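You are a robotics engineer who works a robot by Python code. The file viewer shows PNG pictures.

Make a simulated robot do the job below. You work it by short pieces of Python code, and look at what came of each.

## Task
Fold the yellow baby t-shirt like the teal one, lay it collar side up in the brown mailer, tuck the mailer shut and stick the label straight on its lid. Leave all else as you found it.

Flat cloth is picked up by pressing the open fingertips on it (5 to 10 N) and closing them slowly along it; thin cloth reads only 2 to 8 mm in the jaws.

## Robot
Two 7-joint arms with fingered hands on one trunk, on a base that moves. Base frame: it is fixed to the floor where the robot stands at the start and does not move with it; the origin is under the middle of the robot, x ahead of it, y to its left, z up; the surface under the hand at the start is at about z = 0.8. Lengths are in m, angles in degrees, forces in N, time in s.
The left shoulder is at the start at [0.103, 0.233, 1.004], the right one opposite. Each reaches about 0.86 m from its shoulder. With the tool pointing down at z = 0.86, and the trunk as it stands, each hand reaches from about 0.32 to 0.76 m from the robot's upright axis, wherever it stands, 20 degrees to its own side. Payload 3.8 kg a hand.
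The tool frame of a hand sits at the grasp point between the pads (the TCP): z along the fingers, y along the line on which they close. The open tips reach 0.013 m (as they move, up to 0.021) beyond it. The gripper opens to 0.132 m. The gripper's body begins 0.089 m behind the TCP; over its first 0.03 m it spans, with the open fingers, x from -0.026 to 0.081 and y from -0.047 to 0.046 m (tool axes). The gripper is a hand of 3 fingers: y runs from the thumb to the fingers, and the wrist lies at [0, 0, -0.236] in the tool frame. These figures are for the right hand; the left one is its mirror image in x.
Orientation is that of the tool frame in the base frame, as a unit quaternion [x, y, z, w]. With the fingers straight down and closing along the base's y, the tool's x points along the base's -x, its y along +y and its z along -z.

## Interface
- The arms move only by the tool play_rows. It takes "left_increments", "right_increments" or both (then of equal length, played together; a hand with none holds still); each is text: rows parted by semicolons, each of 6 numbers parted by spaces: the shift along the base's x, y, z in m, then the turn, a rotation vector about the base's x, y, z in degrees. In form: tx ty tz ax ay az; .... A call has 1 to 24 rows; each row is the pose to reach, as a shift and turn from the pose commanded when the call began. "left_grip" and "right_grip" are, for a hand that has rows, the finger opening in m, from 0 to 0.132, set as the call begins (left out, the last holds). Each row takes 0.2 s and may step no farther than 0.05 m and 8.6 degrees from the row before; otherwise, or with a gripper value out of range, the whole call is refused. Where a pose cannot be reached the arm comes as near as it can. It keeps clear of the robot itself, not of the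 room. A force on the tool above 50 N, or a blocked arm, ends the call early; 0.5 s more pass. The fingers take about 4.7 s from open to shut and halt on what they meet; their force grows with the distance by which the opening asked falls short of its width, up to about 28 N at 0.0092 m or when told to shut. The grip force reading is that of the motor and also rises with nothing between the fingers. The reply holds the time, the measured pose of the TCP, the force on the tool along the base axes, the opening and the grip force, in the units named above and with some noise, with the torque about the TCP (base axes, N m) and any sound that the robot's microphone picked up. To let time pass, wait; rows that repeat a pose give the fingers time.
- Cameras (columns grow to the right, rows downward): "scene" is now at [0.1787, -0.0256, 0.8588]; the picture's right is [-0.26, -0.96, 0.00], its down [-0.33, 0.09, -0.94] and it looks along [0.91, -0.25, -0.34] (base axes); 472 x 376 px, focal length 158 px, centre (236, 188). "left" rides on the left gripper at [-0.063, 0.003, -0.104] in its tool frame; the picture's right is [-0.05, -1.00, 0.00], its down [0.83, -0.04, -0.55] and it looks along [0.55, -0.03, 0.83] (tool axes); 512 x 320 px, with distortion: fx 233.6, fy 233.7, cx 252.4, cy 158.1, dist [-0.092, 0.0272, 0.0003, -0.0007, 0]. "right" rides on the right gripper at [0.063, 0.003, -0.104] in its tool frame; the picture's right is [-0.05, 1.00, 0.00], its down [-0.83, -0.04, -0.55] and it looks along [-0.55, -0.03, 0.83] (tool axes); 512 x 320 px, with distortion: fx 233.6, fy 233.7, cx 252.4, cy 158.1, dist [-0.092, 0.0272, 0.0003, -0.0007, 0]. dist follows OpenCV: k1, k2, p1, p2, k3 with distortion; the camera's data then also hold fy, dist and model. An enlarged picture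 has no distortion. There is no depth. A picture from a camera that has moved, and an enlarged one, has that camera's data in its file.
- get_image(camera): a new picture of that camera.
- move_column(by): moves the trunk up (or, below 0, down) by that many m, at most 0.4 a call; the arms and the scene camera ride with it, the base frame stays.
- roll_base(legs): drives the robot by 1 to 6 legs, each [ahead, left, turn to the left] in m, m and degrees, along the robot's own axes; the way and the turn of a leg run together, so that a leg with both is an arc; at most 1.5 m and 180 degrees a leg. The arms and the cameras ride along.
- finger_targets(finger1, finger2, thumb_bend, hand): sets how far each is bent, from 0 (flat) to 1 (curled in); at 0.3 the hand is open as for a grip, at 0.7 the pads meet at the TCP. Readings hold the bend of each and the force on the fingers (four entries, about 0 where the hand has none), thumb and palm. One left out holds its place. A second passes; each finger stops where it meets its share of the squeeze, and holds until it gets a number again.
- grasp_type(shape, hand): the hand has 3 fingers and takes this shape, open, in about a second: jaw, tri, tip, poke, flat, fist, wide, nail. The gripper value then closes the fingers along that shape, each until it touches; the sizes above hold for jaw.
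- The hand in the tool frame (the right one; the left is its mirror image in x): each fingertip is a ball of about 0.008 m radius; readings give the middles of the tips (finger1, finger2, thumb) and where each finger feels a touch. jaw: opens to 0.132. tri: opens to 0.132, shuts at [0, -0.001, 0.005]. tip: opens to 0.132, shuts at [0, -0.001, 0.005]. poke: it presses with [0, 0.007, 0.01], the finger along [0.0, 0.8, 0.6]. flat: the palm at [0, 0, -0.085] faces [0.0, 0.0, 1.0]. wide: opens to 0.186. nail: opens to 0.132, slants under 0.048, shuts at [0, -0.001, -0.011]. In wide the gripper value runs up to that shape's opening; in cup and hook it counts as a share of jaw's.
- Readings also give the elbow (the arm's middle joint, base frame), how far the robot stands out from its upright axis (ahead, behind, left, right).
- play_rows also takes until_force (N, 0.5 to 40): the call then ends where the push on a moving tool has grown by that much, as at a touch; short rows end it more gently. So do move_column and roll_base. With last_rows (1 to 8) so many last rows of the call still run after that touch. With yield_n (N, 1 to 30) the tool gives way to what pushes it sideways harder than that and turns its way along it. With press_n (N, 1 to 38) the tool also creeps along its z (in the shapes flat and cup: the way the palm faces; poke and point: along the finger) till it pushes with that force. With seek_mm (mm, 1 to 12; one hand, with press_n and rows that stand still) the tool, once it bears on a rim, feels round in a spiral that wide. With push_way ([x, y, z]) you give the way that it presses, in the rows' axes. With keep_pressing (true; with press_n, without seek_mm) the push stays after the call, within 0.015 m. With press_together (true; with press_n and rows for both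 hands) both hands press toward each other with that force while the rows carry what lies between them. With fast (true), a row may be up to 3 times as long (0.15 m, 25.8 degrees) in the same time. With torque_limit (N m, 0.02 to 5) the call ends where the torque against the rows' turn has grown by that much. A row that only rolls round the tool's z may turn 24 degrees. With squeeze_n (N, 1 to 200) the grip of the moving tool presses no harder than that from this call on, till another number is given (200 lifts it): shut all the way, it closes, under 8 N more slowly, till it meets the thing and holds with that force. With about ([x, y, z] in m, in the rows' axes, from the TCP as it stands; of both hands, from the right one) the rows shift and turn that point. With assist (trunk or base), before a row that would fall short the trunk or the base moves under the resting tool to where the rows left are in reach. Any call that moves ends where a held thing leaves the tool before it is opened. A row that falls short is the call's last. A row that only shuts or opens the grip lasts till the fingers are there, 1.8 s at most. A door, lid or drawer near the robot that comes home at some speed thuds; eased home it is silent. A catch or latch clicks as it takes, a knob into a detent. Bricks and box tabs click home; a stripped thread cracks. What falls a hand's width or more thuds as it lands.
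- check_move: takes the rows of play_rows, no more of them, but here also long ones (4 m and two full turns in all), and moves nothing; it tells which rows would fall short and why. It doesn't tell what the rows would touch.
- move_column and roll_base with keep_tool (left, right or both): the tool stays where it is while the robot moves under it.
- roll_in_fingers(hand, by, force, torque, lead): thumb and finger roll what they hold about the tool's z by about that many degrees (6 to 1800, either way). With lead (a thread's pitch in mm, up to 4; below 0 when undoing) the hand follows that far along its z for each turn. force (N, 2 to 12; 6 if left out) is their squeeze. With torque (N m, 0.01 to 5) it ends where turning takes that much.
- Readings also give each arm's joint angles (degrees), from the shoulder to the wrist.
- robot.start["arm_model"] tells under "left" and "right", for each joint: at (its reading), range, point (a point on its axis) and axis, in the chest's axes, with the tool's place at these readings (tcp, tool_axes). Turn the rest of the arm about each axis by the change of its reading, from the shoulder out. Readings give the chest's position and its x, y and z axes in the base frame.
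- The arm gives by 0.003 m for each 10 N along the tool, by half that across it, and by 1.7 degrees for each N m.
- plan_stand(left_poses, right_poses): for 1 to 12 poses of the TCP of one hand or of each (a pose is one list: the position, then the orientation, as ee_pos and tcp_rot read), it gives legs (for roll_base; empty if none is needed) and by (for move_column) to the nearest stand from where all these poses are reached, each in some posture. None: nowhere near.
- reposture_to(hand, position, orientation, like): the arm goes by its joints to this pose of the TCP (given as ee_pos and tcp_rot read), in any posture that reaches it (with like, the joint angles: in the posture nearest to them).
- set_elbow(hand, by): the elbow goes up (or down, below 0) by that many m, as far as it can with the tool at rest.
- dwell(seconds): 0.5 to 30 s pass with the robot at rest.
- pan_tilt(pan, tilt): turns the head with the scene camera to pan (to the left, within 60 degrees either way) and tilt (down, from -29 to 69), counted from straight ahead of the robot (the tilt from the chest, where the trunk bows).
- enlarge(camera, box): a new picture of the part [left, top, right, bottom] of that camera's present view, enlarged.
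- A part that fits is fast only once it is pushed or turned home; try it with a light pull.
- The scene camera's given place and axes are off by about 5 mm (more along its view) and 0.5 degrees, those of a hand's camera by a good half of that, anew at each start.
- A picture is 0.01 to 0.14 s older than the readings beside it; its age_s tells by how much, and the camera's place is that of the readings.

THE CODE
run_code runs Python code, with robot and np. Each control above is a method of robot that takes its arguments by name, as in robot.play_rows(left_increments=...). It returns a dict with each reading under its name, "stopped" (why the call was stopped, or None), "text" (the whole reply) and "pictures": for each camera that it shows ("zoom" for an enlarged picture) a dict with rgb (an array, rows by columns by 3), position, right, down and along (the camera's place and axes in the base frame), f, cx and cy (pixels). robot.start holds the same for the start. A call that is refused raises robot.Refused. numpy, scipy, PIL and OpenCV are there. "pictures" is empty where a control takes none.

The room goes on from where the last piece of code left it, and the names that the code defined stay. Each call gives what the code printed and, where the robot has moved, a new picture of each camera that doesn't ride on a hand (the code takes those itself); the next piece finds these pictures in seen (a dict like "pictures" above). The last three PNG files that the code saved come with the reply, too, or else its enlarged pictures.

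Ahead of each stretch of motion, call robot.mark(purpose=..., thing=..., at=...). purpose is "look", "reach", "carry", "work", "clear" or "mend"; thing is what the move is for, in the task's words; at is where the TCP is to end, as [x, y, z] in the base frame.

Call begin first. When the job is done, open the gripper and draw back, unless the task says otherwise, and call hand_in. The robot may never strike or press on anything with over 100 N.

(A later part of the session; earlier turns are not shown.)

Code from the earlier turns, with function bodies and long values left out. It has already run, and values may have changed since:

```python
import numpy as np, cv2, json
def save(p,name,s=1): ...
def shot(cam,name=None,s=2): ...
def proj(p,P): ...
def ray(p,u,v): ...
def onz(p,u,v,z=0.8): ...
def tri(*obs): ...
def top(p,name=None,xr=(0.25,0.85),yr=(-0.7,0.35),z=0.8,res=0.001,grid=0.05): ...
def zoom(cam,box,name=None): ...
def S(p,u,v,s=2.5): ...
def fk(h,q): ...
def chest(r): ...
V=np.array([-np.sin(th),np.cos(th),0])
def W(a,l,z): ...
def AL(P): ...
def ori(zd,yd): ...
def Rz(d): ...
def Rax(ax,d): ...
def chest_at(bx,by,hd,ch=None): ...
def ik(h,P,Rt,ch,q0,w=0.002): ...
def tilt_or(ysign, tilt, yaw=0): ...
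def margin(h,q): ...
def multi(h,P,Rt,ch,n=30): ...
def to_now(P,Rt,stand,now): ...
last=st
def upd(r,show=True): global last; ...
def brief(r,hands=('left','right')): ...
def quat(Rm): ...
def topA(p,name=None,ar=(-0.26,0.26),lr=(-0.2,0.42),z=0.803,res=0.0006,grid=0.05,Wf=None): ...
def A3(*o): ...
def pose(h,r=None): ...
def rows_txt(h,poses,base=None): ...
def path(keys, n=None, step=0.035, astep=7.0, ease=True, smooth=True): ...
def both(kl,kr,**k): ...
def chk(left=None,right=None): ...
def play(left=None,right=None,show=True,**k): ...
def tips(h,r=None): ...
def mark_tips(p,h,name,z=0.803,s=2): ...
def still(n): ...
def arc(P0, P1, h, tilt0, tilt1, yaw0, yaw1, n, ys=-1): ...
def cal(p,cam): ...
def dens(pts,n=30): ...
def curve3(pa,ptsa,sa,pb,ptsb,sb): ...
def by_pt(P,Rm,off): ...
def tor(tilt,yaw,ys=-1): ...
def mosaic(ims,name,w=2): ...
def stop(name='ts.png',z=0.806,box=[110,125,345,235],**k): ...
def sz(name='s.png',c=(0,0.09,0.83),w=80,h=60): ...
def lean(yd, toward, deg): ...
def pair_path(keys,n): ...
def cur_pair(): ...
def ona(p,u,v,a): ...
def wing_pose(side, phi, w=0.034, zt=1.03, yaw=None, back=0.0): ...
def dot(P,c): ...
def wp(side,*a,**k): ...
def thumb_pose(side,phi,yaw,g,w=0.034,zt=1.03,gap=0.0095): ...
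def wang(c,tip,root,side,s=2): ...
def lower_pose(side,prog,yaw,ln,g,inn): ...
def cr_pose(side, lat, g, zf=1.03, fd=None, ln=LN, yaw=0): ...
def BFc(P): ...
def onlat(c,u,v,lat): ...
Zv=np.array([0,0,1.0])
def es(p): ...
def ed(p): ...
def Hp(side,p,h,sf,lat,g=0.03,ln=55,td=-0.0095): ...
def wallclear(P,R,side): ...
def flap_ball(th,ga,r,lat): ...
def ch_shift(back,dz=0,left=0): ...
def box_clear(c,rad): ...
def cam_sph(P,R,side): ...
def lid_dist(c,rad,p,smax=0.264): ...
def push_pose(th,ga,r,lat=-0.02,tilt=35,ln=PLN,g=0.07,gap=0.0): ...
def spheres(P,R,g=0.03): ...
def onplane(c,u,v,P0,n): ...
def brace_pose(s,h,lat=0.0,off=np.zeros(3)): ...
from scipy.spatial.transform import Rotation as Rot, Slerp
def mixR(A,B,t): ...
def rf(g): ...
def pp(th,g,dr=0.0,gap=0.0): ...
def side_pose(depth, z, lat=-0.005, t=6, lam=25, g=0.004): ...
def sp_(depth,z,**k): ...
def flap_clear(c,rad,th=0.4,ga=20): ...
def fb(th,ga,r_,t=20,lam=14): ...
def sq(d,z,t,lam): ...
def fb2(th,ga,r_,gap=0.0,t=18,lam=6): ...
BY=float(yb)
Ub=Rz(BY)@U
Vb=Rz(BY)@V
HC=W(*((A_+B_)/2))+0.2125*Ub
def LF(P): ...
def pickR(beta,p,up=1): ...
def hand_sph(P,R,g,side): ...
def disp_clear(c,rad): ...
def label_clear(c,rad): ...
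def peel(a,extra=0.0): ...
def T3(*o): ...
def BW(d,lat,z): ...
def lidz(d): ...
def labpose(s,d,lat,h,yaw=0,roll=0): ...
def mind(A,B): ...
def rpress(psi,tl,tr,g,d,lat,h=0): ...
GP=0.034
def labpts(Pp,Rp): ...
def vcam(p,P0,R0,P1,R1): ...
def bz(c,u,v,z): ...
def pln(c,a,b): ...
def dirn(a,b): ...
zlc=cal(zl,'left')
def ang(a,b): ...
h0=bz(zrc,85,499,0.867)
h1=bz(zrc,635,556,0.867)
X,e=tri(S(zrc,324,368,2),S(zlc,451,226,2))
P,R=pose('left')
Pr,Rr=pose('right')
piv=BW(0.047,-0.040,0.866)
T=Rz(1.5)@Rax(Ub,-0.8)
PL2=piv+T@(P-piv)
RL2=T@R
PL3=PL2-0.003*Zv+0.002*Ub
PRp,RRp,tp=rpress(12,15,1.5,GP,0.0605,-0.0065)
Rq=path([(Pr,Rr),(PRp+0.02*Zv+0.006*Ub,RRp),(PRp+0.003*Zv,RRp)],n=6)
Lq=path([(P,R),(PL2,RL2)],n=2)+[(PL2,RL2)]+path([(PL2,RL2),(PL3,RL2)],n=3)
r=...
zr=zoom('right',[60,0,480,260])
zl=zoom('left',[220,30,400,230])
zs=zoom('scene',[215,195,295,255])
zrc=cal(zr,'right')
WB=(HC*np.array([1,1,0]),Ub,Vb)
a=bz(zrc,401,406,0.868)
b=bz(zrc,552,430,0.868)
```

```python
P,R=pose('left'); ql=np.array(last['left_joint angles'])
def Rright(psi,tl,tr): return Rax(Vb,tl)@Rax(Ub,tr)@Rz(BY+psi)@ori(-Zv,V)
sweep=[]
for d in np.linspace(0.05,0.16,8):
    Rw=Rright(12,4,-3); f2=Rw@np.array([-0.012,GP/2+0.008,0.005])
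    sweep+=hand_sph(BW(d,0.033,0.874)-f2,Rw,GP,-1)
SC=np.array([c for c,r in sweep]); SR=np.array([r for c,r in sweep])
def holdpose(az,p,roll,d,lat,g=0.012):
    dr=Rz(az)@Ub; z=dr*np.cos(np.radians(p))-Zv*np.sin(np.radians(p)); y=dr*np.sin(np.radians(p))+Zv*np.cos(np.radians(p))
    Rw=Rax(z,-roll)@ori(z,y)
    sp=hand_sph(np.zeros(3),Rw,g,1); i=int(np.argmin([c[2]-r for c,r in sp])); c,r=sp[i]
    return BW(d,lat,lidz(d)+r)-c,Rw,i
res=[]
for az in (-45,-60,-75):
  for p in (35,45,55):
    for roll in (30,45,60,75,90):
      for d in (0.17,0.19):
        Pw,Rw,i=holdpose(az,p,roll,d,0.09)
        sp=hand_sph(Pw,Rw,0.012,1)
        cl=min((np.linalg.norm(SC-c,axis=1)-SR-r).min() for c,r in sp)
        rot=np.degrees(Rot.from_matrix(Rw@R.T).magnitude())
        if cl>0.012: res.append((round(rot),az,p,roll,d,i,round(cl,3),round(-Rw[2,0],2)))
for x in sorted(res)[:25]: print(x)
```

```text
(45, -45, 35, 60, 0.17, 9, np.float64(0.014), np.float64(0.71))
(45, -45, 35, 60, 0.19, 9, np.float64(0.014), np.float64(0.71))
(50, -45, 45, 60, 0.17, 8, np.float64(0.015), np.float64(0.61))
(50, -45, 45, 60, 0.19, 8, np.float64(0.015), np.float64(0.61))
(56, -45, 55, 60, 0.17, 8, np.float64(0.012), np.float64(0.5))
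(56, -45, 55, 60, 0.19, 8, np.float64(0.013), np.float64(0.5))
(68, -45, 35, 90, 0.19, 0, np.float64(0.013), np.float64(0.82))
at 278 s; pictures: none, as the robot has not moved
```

```python
GL=0.016
PHo,RHo,i=holdpose(-45,45,60,0.182,0.091,GL); print(i,BFc(PHo))
P,R=pose('left')
zh=R[:,2].copy()
k1=(P+0.005*Zv,R)
k2=(P+0.005*Zv-0.04*zh,R)
k3=(BW(0.188,0.065,0.925),mixR(R,RHo,0.55))
k4=(PHo+0.012*Zv,RHo)
La=[(P+0.002*Zv,R),(P+0.004*Zv,R),k1]+path([k1,k2,k3,k4],step=0.014,astep=6.5)
print(len(La))
Pr,Rr=pose('right'); sr=hand_sph(Pr,Rr,GP,-1)
for Pp,Rp in La:
    sp=hand_sph(Pp,Rp,GL,1)
    print(np.round(BFc(Pp),3),'box %.4f hand %.3f'%(min(box_clear(c,r) for c,r in sp),mind(sp,sr)),'wrist',np.round(AL(Pp-0.236*Rp[:,2]),3))
t=chk(left=La)
```

```text
8 [0.1693 0.0992 0.8795]
16
[0.134 0.005 0.92 ] box 0.0045 hand 0.031 wrist [-0.37  -0.345  0.951]
[0.134 0.005 0.922] box 0.0065 hand 0.031 wrist [-0.37  -0.345  0.953]
[0.134 0.005 0.924] box 0.0075 hand 0.032 wrist [-0.37  -0.345  0.954]
[0.144 0.007 0.925] box 0.0093 hand 0.040 wrist [-0.38  -0.342  0.956]
[0.155 0.011 0.927] box 0.0110 hand 0.049 wrist [-0.391 -0.337  0.958]
[0.165 0.016 0.928] box 0.0123 hand 0.057 wrist [-0.4   -0.331  0.959]
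[0.171 0.023 0.929] box 0.0142 hand 0.062 wrist [-0.405 -0.323  0.964]
[0.176 0.032 0.928] box 0.0212 hand 0.064 wrist [-0.403 -0.312  0.983]
[0.18  0.042 0.928] box 0.0259 hand 0.068 wrist [-0.399 -0.3    1.002]
[0.184 0.053 0.927] box 0.0275 hand 0.073 wrist [-0.392 -0.288  1.02 ]
[0.187 0.062 0.925] box 0.0290 hand 0.078 wrist [-0.382 -0.276  1.037]
[0.188 0.071 0.923] box 0.0292 hand 0.079 wrist [-0.37  -0.266  1.05 ]
[0.186 0.079 0.917] box 0.0257 hand 0.077 wrist [-0.354 -0.257  1.057]
[0.181 0.087 0.908] box 0.0200 hand 0.073 wrist [-0.335 -0.249  1.059]
[0.175 0.093 0.9  ] box 0.0137 hand 0.069 wrist [-0.316 -0.241  1.059]
[0.169 0.099 0.891] box 0.0066 hand 0.067 wrist [-0.298 -0.235  1.058]
every row is in reach
left fingertips at the last pose, as now bent (base frame): [[0.305, -0.496, 0.899], [0.307, -0.478, 0.883], [0.296, -0.488, 0.887]]
at 278 s; pictures: scene
```

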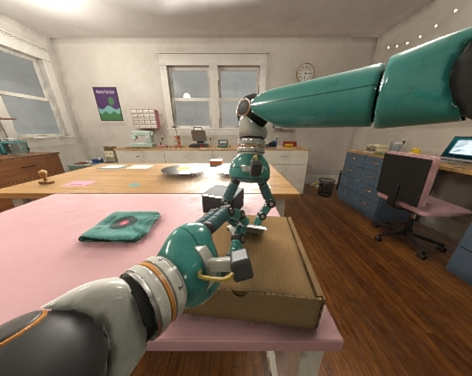

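```python
robot.mark(purpose='clear',thing='label',at=La[6][0].tolist())
r=play(left=La[:7],left_grip=GL)
zr=zoom('right',[60,0,480,260]); save(zr,'r.png',2)
pl=shot('left','l.png',2)
zs=zoom('scene',[205,195,305,270]); save(zs,'s.png',2)
```

```text
t 280.1 stopped: None | base [-0.1278, -0.5155, -7.9] chest [-0.1416, -0.5137, 1.1803]
  left [0.2792, -0.5584, 0.9293] AL [-0.2033 -0.4411  0.9293] F [0.8, 2.5, 0.9] w 0.0154 gf 0.1 ff [0.0, 0.0, 0.0, 0.1, 0.9, 0.1] q [23, 38, -57, 132, -33, -49, 87]
  right [0.3755, -0.613, 0.8797] AL [-0.1005 -0.4821  0.8797] F [-0.4, -0.3, 3.3] w 0.0357 gf 0.0 ff [0.0, 0.0, 0.1, 0.0, 3.7, 0.0] q [84, 20, -64, 51, 88, -96, -49]
  > left joints allow a turn about the tool's z of: [350.0, -160.0]
at 280 s; pictures: scene, r.png, l.png, s.png
```

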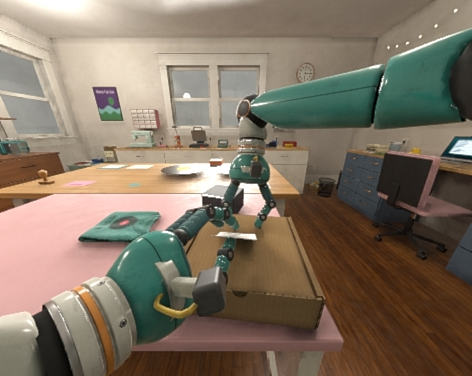

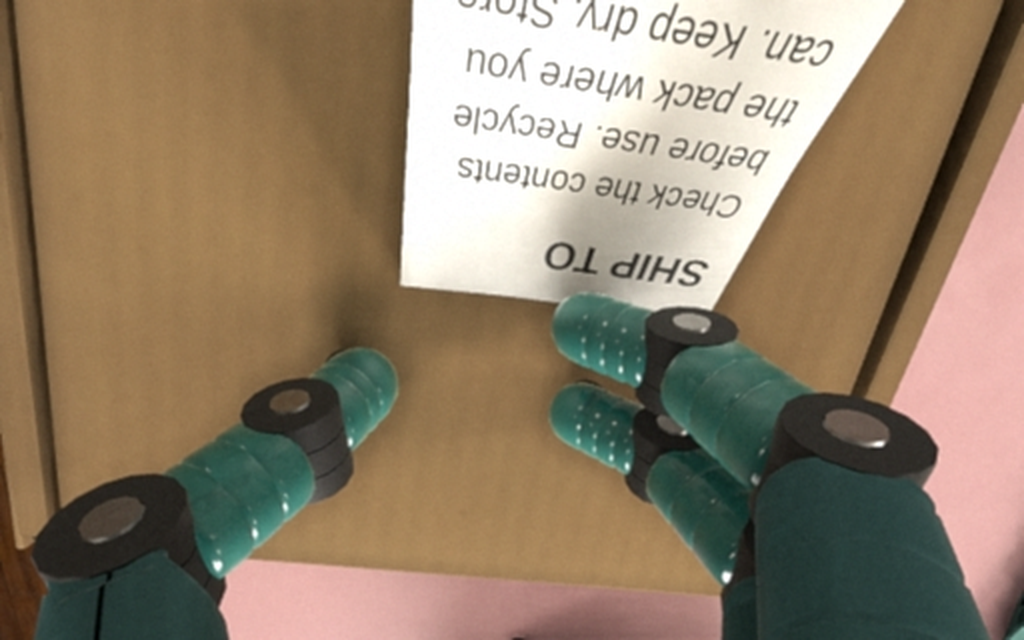

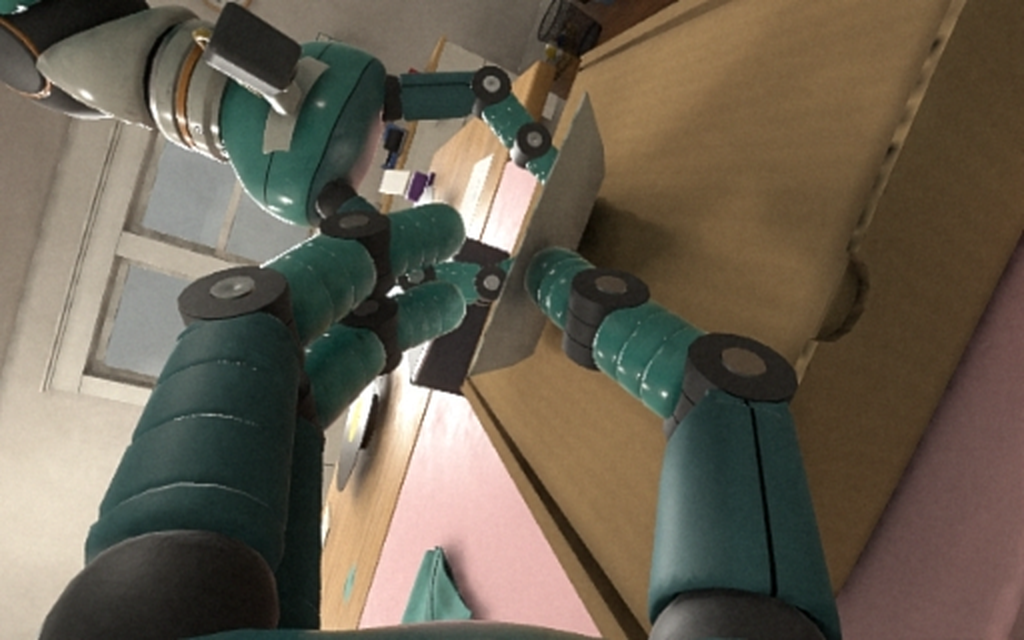

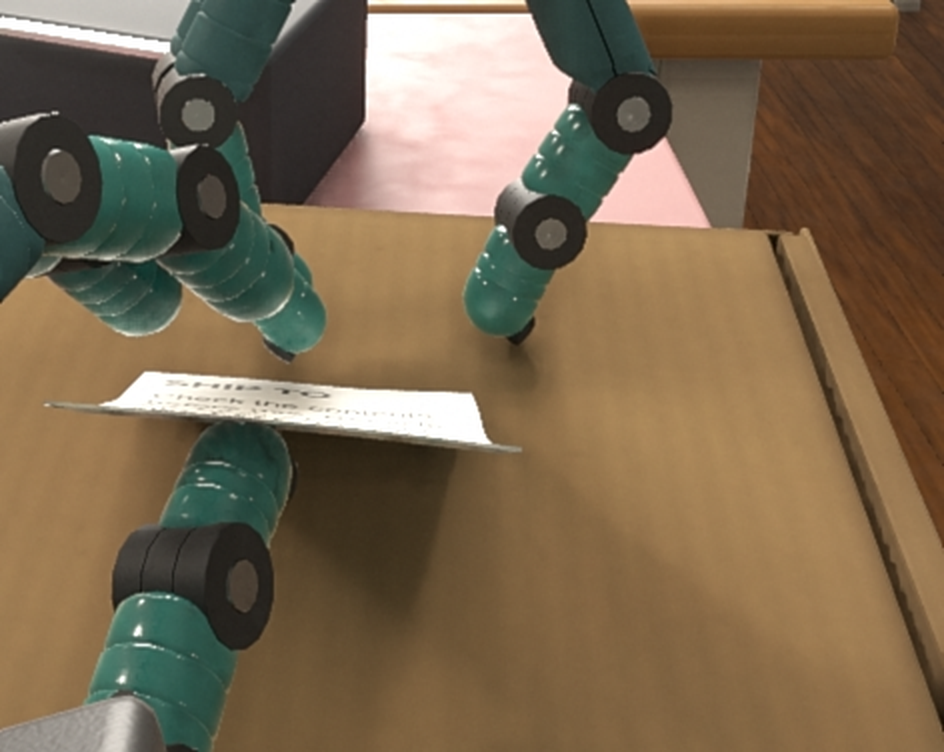

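```python
zrc=cal(zr,'right')
zl=zoom('left',[210,30,330,200]); save(zl,'l.png',2); zlc=cal(zl,'left')
FR,e=tri(S(zrc,401,286,2),S(zs,472,394,2)); print('FR',BFc(FR),e, proj(zlc,FR)[0]*2)
FL,e=tri(S(zrc,713,311,2),S(zs,145,373,2)); print('FL',BFc(FL),e, proj(zlc,FL)[0]*2)
plc=cal(pl,'left')
NR,e=tri(S(plc,587,92,2),S(zs,520,450,2)); print('NR',BFc(NR),e)
NL,e=tri(S(plc,470,375,2),S(zs,47,405,2)); print('NL',BFc(NL),e)
print([BFc(x) for x in tips('left')]); print(last['left_touch'], last['right_touch'])
pr=shot('right','r.png',2)
```

```text
FR [ 0.0841 -0.0247  0.8665] [0.0029, 0.0029] [616.7942 259.266 ]
FL [0.0884 0.0516 0.8681] [0.002, 0.002] [511.8832 536.6535]
NR [ 0.1814 -0.0262  0.9278] [0.0, 0.0]
NL [0.1828 0.0469 0.9313] [0.0005, 0.0005]
[array([0.1649, 0.0141, 0.9475]), array([0.1586, 0.0355, 0.9385]), array([0.1726, 0.0159, 0.914 ])]
[None, None, [-0.0008, -0.0101, 0.0081]] [None, None, [-0.005, -0.0311, 0.014]]
at 280 s; pictures: l.png, r.png
```

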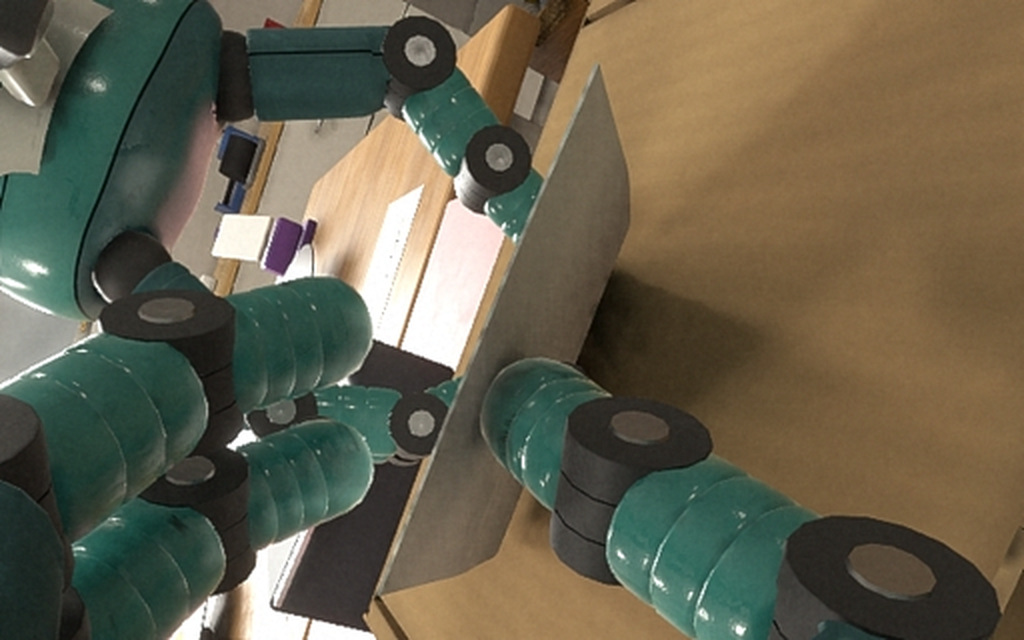

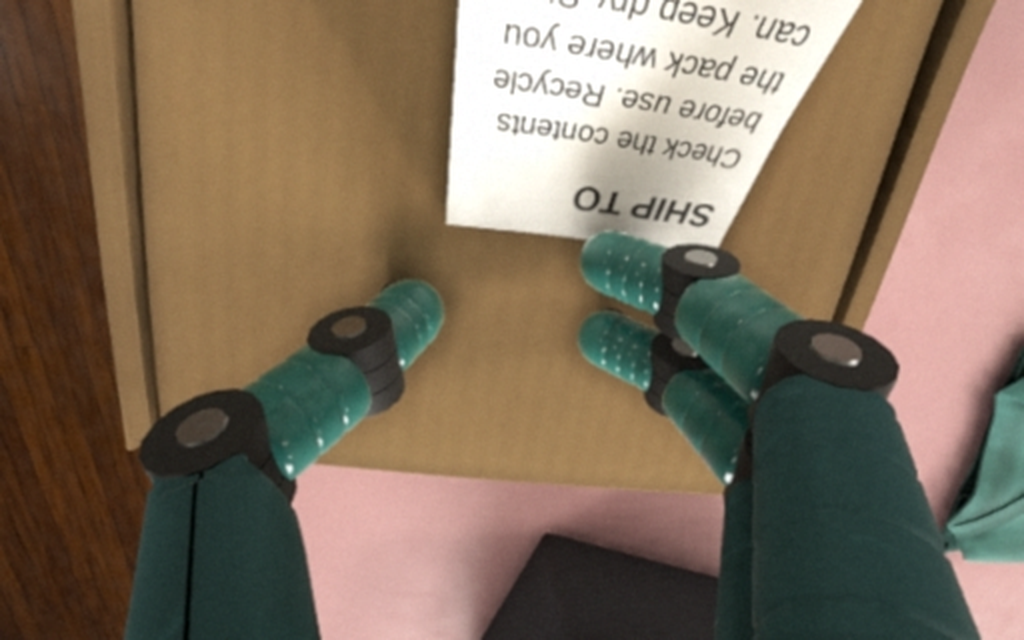

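```python
a0=bz(zrc,401,286,0.867); b0=bz(zrc,713,311,0.867); print(a0,b0,ang(a0,b0))
P,R=pose('left'); Pr,Rr=pose('right')
th=tips('left')[2]
T=Rz(-1.0)
PL4=th+T@(P-th)+0.0065*Ub-0.0025*Vb+0.001*Zv; RL4=T@R
PR2=Pr+0.03*Zv+0.012*Ub
robot.mark(purpose='mend',thing='label',at=PL4.tolist())
r=play(left=path([(P,R),(PL4,RL4)],n=4),right=path([(Pr,Rr),(PR2,Rr)],n=3)+[(PR2,Rr)])
zr=zoom('right',[80,0,460,220]); save(zr,'r.png',2)
zl=zoom('left',[210,30,330,200]); save(zl,'l.png',2)
zs=zoom('scene',[205,195,305,270]); save(zs,'s.png',2)
print(last['left_touch'])
```

```text
[ 0.0842 -0.0276  0.867 ] [0.0887 0.0499 0.867 ] 3.3529705389346445
t 281.6 stopped: None | base [-0.1278, -0.5155, -7.9] chest [-0.1414, -0.5136, 1.1803]
  left [0.2851, -0.5629, 0.9306] AL [-0.1969 -0.4447  0.9306] F [1.2, 2.8, 0.5] w 0.0151 gf 0.2 ff [0.1, 0.0, 0.1, 0.1, 0.8, 0.0] q [24, 38, -56, 131, -32, -48, 87]
  right [0.3869, -0.6151, 0.9073] AL [-0.0889 -0.4826  0.9073] F [0.0, 0.8, -0.6] w 0.0339 gf 0.1 ff [0.0, 0.1, 0.0, 0.0, 0.0, 0.0] q [87, 20, -63, 48, 89, -98, -51]
  > left joints allow a turn about the tool's z of: [350.0, -160.0]
  > right joints allow a turn about the tool's z of: [220.0, -120.0]
[None, None, [-0.0002, -0.0104, 0.0084]]
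at 282 s; pictures: scene, r.png, l.png, s.png
```

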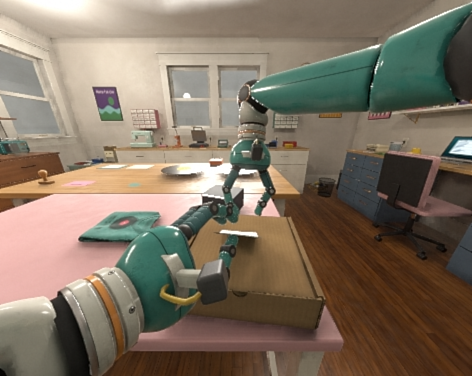

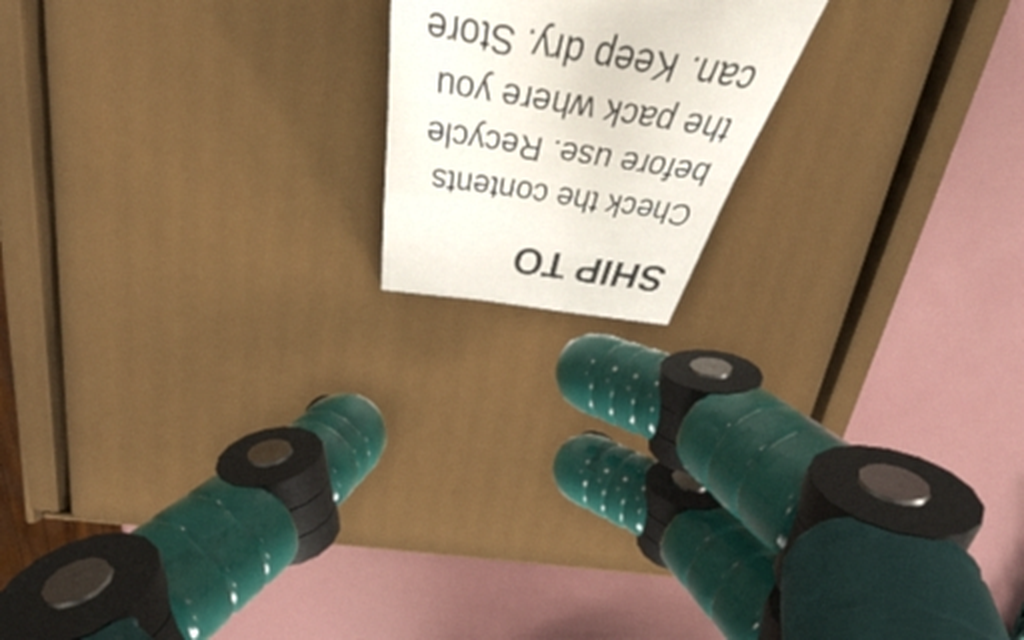

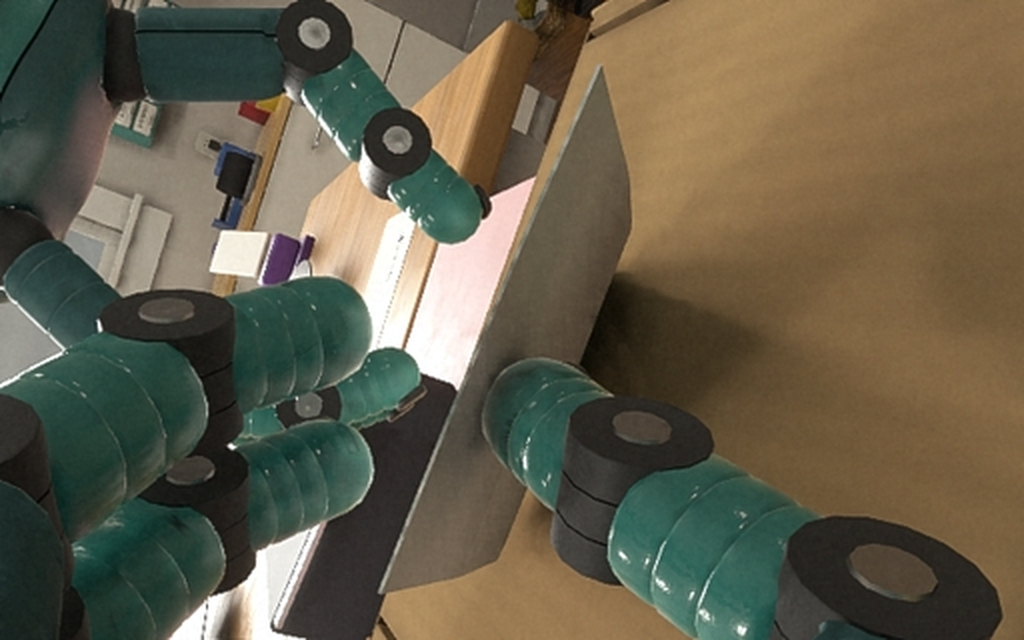

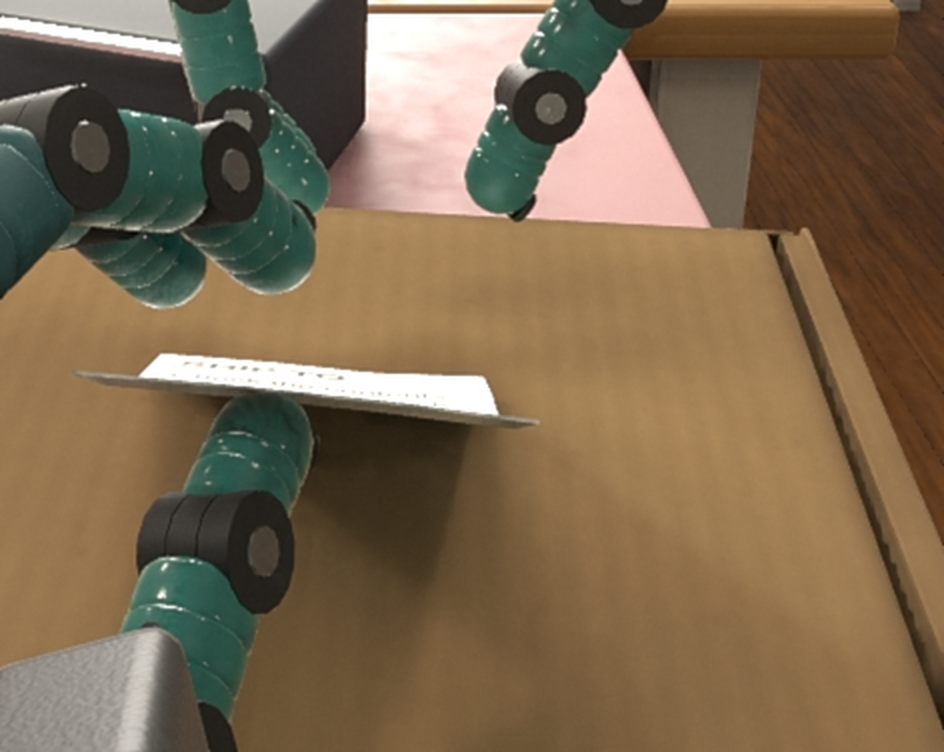

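```python
zrc=cal(zr,'right')
a1=bz(zrc,382,290,0.867); b1=bz(zrc,668,325,0.867); print(a1,b1,ang(a1,b1))
h0=bz(zrc,72,518,0.867); h1=bz(zrc,665,574,0.867); print('hinge',h0,h1,ang(h0,h1))
e0=bz(zrc,72,514,0.867); e1=bz(zrc,46,2,0.864); print('right',e0,e1)
e2=bz(zrc,812,418,0.867); e3=bz(zrc,951,2,0.864); print('left',e2,e3)
latc=(e0[1]+e1[1]+e2[1]+e3[1])/4; dh=(h0[0]+h1[0])/2
dyaw=ang(h0,h1)-ang(a1,b1); m=(a1+b1)/2
print('lid centre lat',latc,'hinge depth',dh,'turn',dyaw,'shift',dh+0.047-m[0],latc-m[1])
P,R=pose('left')
FM=BW(m[0],m[1],0.867); FMn=BW(dh+0.047,latc,0.867)
T=Rz(dyaw)
PL5=FMn+T@(P-FM); RL5=T@R
print(BFc(P),BFc(PL5))
Pr,Rr=pose('right')
print(mind(hand_sph(PL5,RL5,GL,1),hand_sph(Pr,Rr,GP,-1)),[BFc(x) for x in tips('right')])
```

```text
[ 0.0778 -0.0305  0.867 ] [0.0795 0.0463 0.867 ] 1.286276690967865
hinge [ 0.0038 -0.1096  0.867 ] [0.004  0.0659 0.867 ] 0.08382973475656864
right [ 0.005  -0.1095  0.867 ] [ 0.1279 -0.109   0.864 ]
left [0.0594 0.0959 0.867 ] [0.1632 0.0962 0.864 ]
lid centre lat -0.006610581177687518 hinge depth 0.0039137428520242615 turn -1.2024469562112963 shift -0.027732812425954163 -0.014505303529222123
[0.1644 0.0198 0.9306] [0.1364 0.0071 0.9306]
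0.03801062006881925 [array([0.071 , 0.0158, 0.9082]), array([0.0476, 0.0205, 0.9017]), array([ 0.048 , -0.033 ,  0.8999])]
at 282 s; pictures: none, as the robot has not moved
```

```python
T=Rz(-0.8)
PL5=FMn+T@(P-FM); RL5=T@R
robot.mark(purpose='mend',thing='label',at=PL5.tolist())
r=play(left=path([(P,R),(PL5,RL5)],n=7))
zr=zoom('right',[80,0,460,220]); save(zr,'r.png',2)
zl=zoom('left',[210,30,330,200]); save(zl,'l.png',2)
zs=zoom('scene',[205,195,305,270]); save(zs,'s.png',2)
print(last['left_touch'])
```

```text
t 283.4 stopped: None | base [-0.1278, -0.5155, -7.9] chest [-0.1414, -0.5136, 1.1802]
  left [0.3095, -0.5821, 0.9302] AL [-0.1701 -0.4604  0.9302] F [0.7, 2.9, 0.5] w 0.0154 gf 0.0 ff [0.1, 0.0, 0.0, 0.1, 0.8, 0.1] q [29, 36, -56, 126, -29, -46, 88]
  right [0.3867, -0.615, 0.9068] AL [-0.0891 -0.4826  0.9068] F [0.0, 0.8, -0.4] w 0.0339 gf 0.0 ff [0.0, 0.0, 0.0, 0.0, 0.0, 0.0] q [87, 20, -63, 48, 89, -98, -51]
  > left joints allow a turn about the tool's z of: [350.0, -150.0]
[None, None, [-0.001, -0.0099, 0.0078]]
at 283 s; pictures: scene, r.png, l.png, s.png
```

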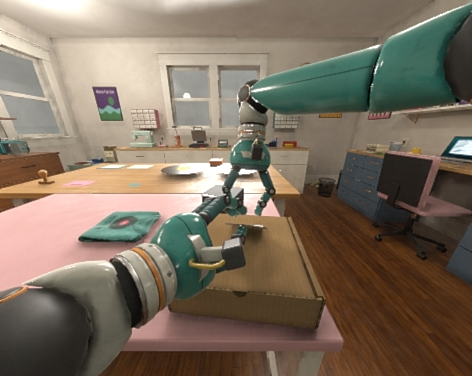

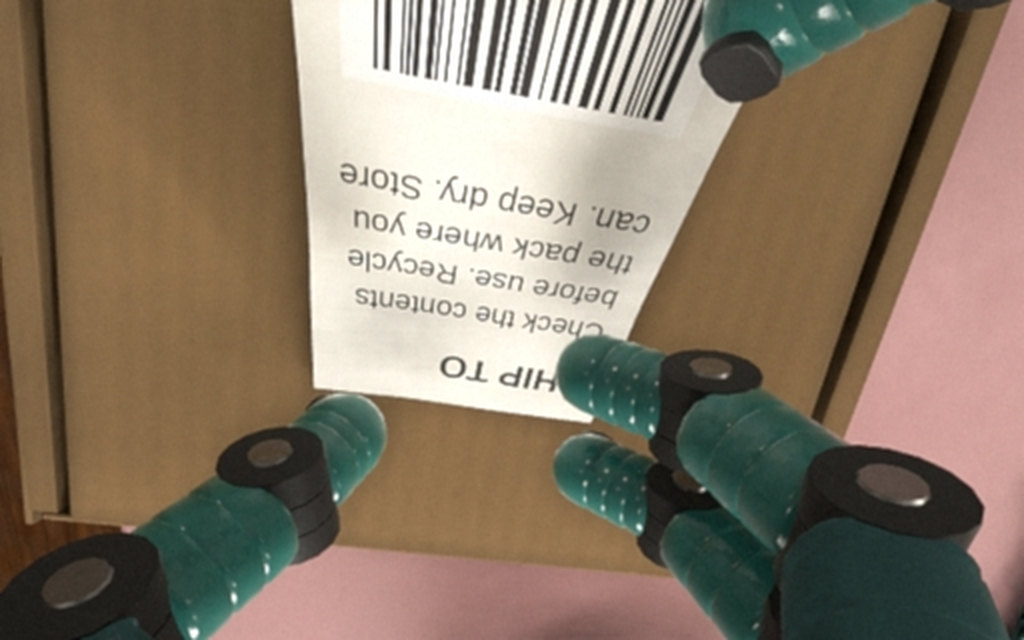

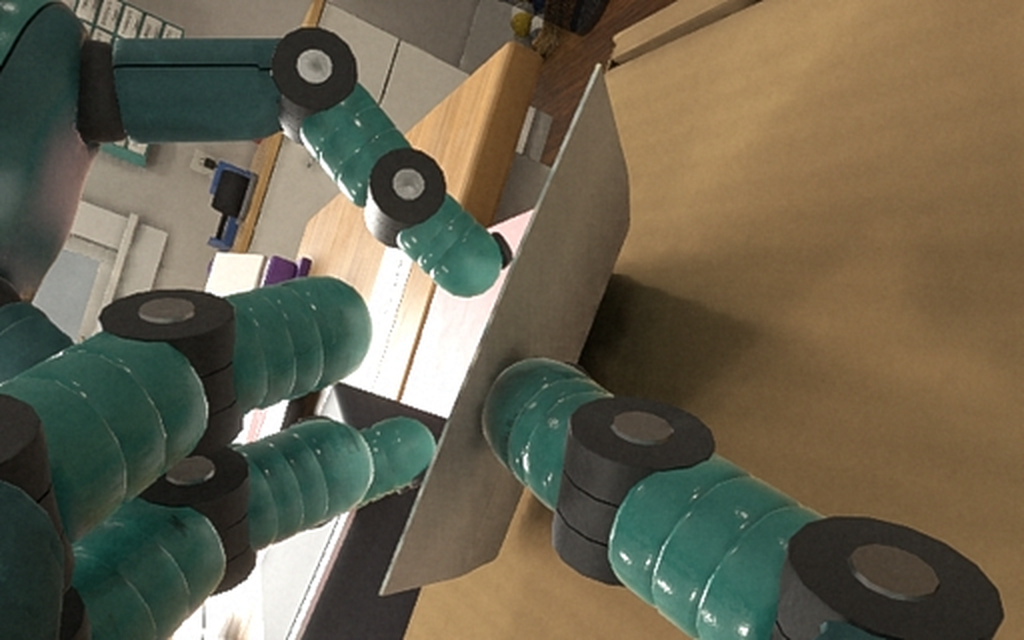

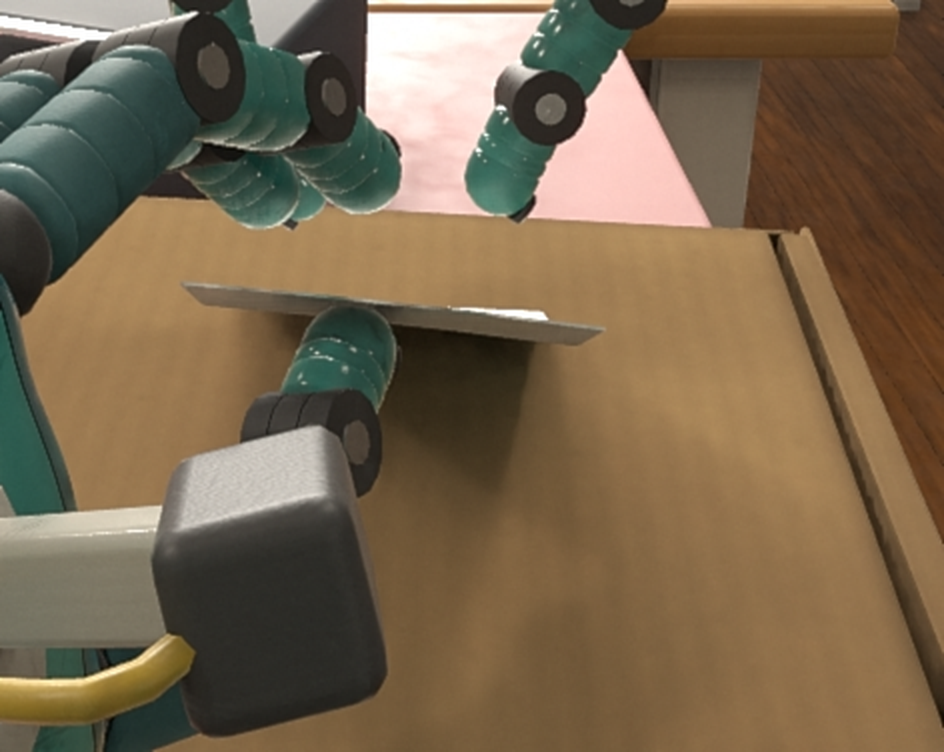

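```python
zrc=cal(zr,'right'); zlc=cal(zl,'left')
a1=bz(zrc,314,387,0.867); b1=bz(zrc,590,422,0.867); print(a1,b1,ang(a1,b1),np.linalg.norm(b1-a1))
h0=bz(zrc,72,518,0.867); h1=bz(zrc,665,574,0.867); print('hinge',h0,h1,ang(h0,h1))
X,e=tri(S(zrc,314,387,2),S(zs,544,312,2)); print('FR',BFc(X),e)
NR,e=tri(S(zlc,599,64,2),S(zs,605,328,2)); print('NR',BFc(NR),e)
NL,e=tri(S(zlc,380,595,2),S(zs,181,284,2)); print('NL',BFc(NL),e)
print(ang(BFc(NR),BFc(NL)))
I=topA(zrc,'r.png',(-0.15,0.02),(-0.125,0.115),0.867,0.00025,0.02,WB)
print([BFc(x) for x in tips('left')])
```

```text
[ 0.0503 -0.0456  0.867 ] [0.0501 0.031  0.867 ] -0.09260809193401666 0.07663406123239559
hinge [ 0.004  -0.1092  0.867 ] [0.0044 0.0657 0.867 ] 0.10151890313844304
FR [ 0.0507 -0.0425  0.8678] [0.0029, 0.0029]
NR [ 0.1487 -0.0417  0.9286] [0.0001, 0.0001]
NL [0.1466 0.0319 0.9314] [0.0008, 0.0008]
-1.6422527254775365
[array([ 0.1302, -0.0019,  0.9484]), array([0.123 , 0.0193, 0.9395]), array([0.1377, 0.0003, 0.9148])]
at 283 s; pictures: r.png
```

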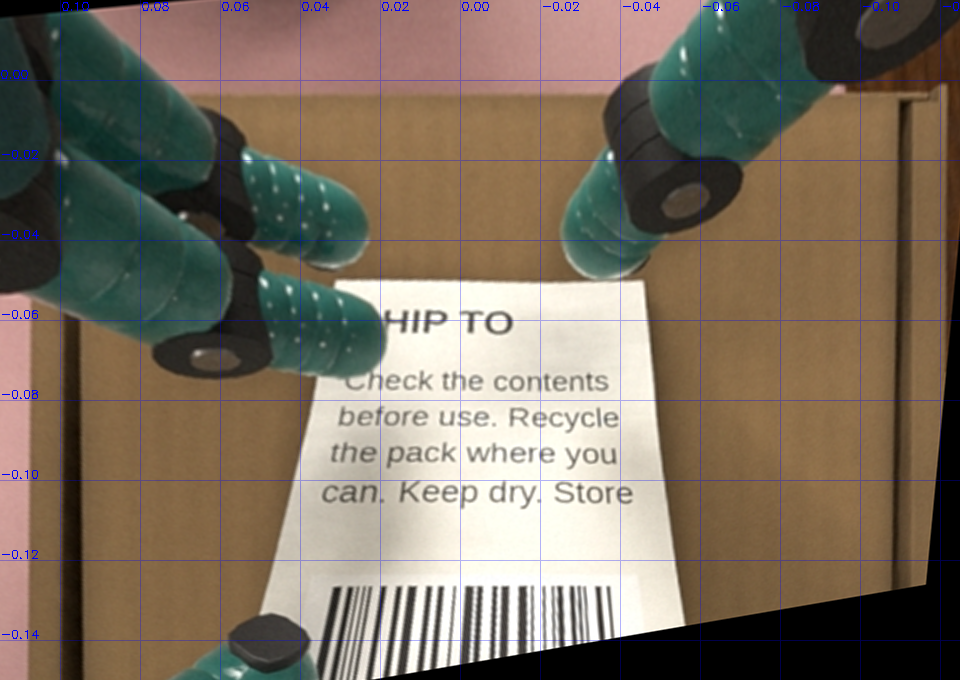

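```python
P,R=pose('left'); Pr,Rr=pose('right')
PRp,RRp,tp=rpress(12,16,-0.7,GP,0.0655,-0.0068); print(np.round(tp,4))
PL6=P-0.009*Zv+0.001*Ub
print('thumb clear %.4f'%min(box_clear(c,r) for c,r in hand_sph(PL6,R,GL,1)), mind(hand_sph(PL6,R,GL,1),hand_sph(PRp,RRp,GP,-1)))
Rq=path([(Pr,Rr),(PRp+0.02*Zv+0.004*Ub,RRp),(PRp+0.004*Zv,RRp)],n=6)
Lq=[(P,R)]*2+path([(P,R),(PL6,R)],n=4)
robot.mark(purpose='work',thing='label',at=PRp.tolist())
r=play(left=Lq,right=Rq)
if r['stopped'] is None:
    r=upd(robot.play_rows(right_increments=still(6),press_n=9,push_way=[0,0,-1],keep_pressing=True))
print(BFc(pose('right')[0]),BFc(PRp)); print(last['left_touch'],last['right_touch'])
zr=zoom('right',[60,0,480,260]); save(zr,'r.png',2)
zl=zoom('left',[210,30,330,200]); save(zl,'l.png',2)
zs=zoom('scene',[205,195,305,270]); save(zs,'s.png',2)
```

```text
[[ 0.0658 -0.033   0.8744]
 [ 0.0652  0.0194  0.8725]
 [ 0.0877  0.0144  0.879 ]]
thumb clear 0.0060 0.027768931678693067
t 285.0 stopped: None | base [-0.1278, -0.5155, -7.9] chest [-0.1413, -0.5136, 1.1802]
  left [0.3099, -0.5827, 0.9219] AL [-0.1696 -0.461   0.9219] F [1.1, 2.7, 0.7] w 0.0154 gf 0.0 ff [0.1, 0.0, 0.0, 0.1, 0.8, 0.0] q [28, 36, -56, 124, -30, -45, 88]
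  right [0.3704, -0.613, 0.8845] AL [-0.1056 -0.4828  0.8845] F [0.3, 0.6, -0.3] w 0.0339 gf 0.2 ff [0.1, 0.1, 0.0, 0.0, 0.0, 0.0] q [85, 19, -64, 51, 88, -99, -49]
  > left joints allow a turn about the tool's z of: [350.0, -150.0]
  > right joints allow a turn about the tool's z of: [220.0, -120.0]
t 286.7 stopped: None | base [-0.1278, -0.5154, -7.9] chest [-0.1414, -0.5135, 1.1801]
  left [0.3101, -0.5826, 0.921] AL [-0.1694 -0.4609  0.921 ] F [2.4, 2.5, -0.5] w 0.0162 gf 0.1 ff [0.0, 0.0, 0.1, 0.0, 0.4, 0.0] q [28, 36, -56, 124, -30, -45, 88]
  right [0.3704, -0.6117, 0.8795] AL [-0.1057 -0.4815  0.8795] F [-0.7, 1.0, 5.9] w 0.0348 gf 0.2 ff [0.0, 6.1, 0.1, 0.1, 0.0, 0.0] q [85, 19, -64, 50, 87, -98, -49]
  > right joints allow a turn about the tool's z of: [220.0, -120.0]
[ 0.0699 -0.007   0.8795] [ 0.07   -0.0075  0.8794]
[None, None, [0.0, -0.0102, 0.0087]] [None, [-0.0164, 0.0239, 0.0146], None]
at 287 s; pictures: scene, r.png, l.png, s.png
```

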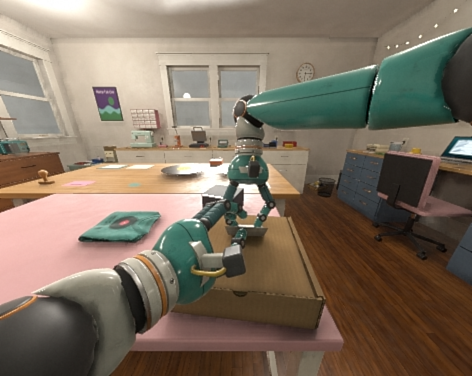

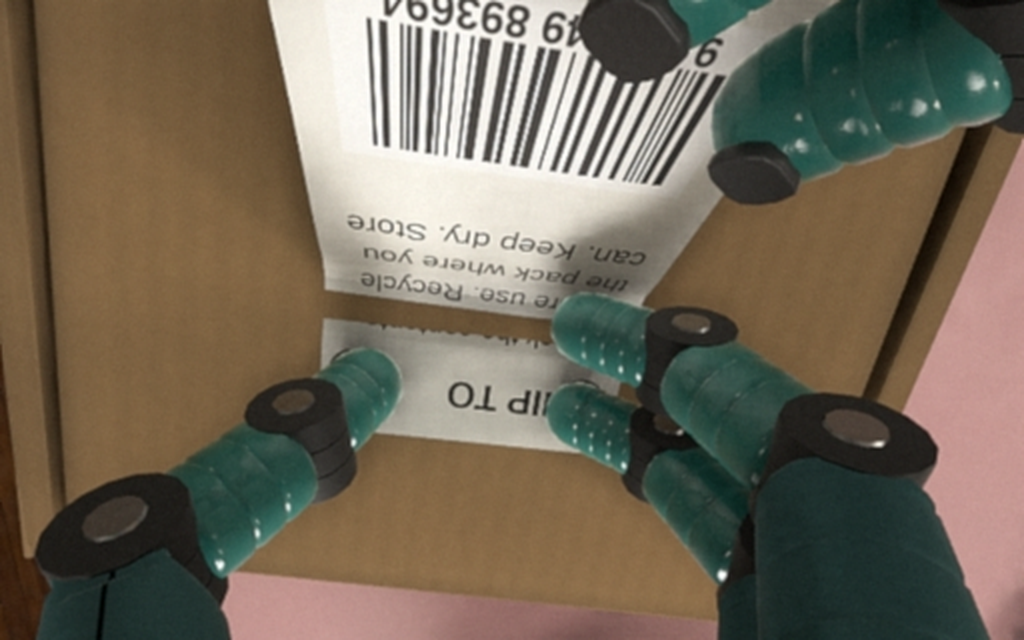

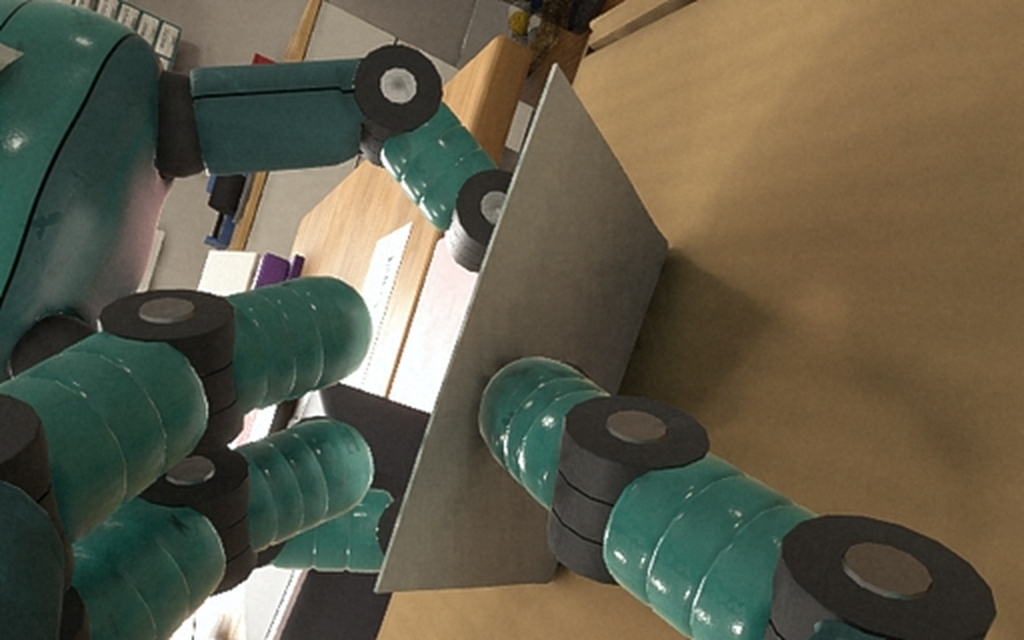

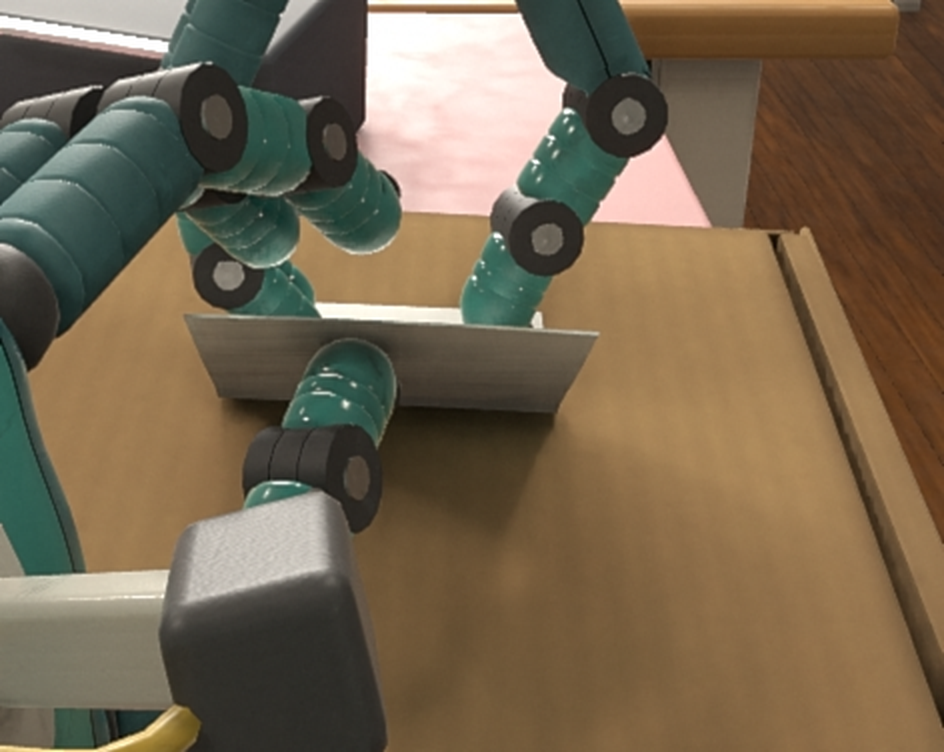

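```python
Pr,Rr=pose('right')
def rot_rows(ax,angs): return '; '.join('0 0 0 %.3f %.3f %.3f'%tuple(ax*a) for a in angs)
r=upd(robot.play_rows(right_increments=rot_rows(Ub,[0.6,1.2,1.2,1.2,1.2]),press_n=12,push_way=[0,0,-1],keep_pressing=True))
print(last['left_touch'],last['right_touch'],BFc(pose('right')[0]))
zr=zoom('right',[60,0,480,260]); save(zr,'r.png',2); zrc=cal(zr,'right')
I=topA(zrc,'t.png',(-0.15,0.02),(-0.125,0.115),0.867,0.00025,0.02,WB)
```

```text
t 288.1 stopped: None | base [-0.1278, -0.5155, -7.9] chest [-0.1422, -0.5137, 1.1803]
  left [0.3092, -0.5824, 0.9212] AL [-0.1703 -0.4608  0.9212] F [1.0, 2.8, 0.7] w 0.0162 gf 0.0 ff [0.0, 0.0, 0.0, 0.0, 0.0, 0.0] q [28, 36, -56, 124, -30, -45, 88]
  right [0.3703, -0.6121, 0.8794] AL [-0.1058 -0.4819  0.8794] F [-1.8, -0.4, 12.9] w 0.0342 gf 0.0 ff [0.1, 4.1, 0.1, 0.0, 9.0, 0.0] q [84, 20, -64, 51, 87, -98, -49]
  > right joints allow a turn about the tool's z of: [220.0, -120.0]
Traceback (most recent call last):
  File "code181", line 4, in <module>
    print(last['left_touch'],last['right_touch'],BFc(pose('right')[0]))
          ~~~~^^^^^^^^^^^^^^
KeyError: 'left_touch'
at 288 s; pictures: scene
```

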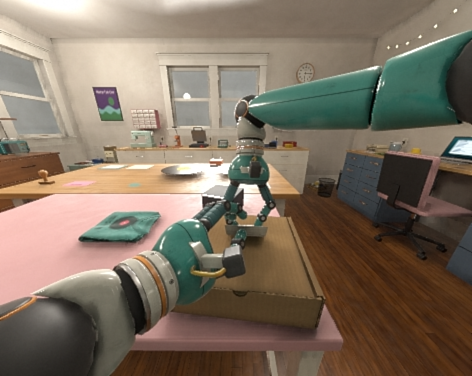

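```python
print(last.get('right_touch'),BFc(pose('right')[0]))
zr=zoom('right',[60,0,480,260]); zrc=cal(zr,'right')
I=topA(zrc,'r.png',(-0.15,0.02),(-0.125,0.115),0.867,0.00025,0.02,WB)
zl=zoom('left',[210,30,330,200]); save(zl,'l.png',2)
zs=zoom('scene',[205,195,305,270]); save(zs,'s.png',2)
```

```text
[None, [-0.0152, 0.0241, 0.0152], [-0.0049, -0.0282, 0.014]] [ 0.0699 -0.0074  0.8794]
at 288 s; pictures: r.png, l.png, s.png
```

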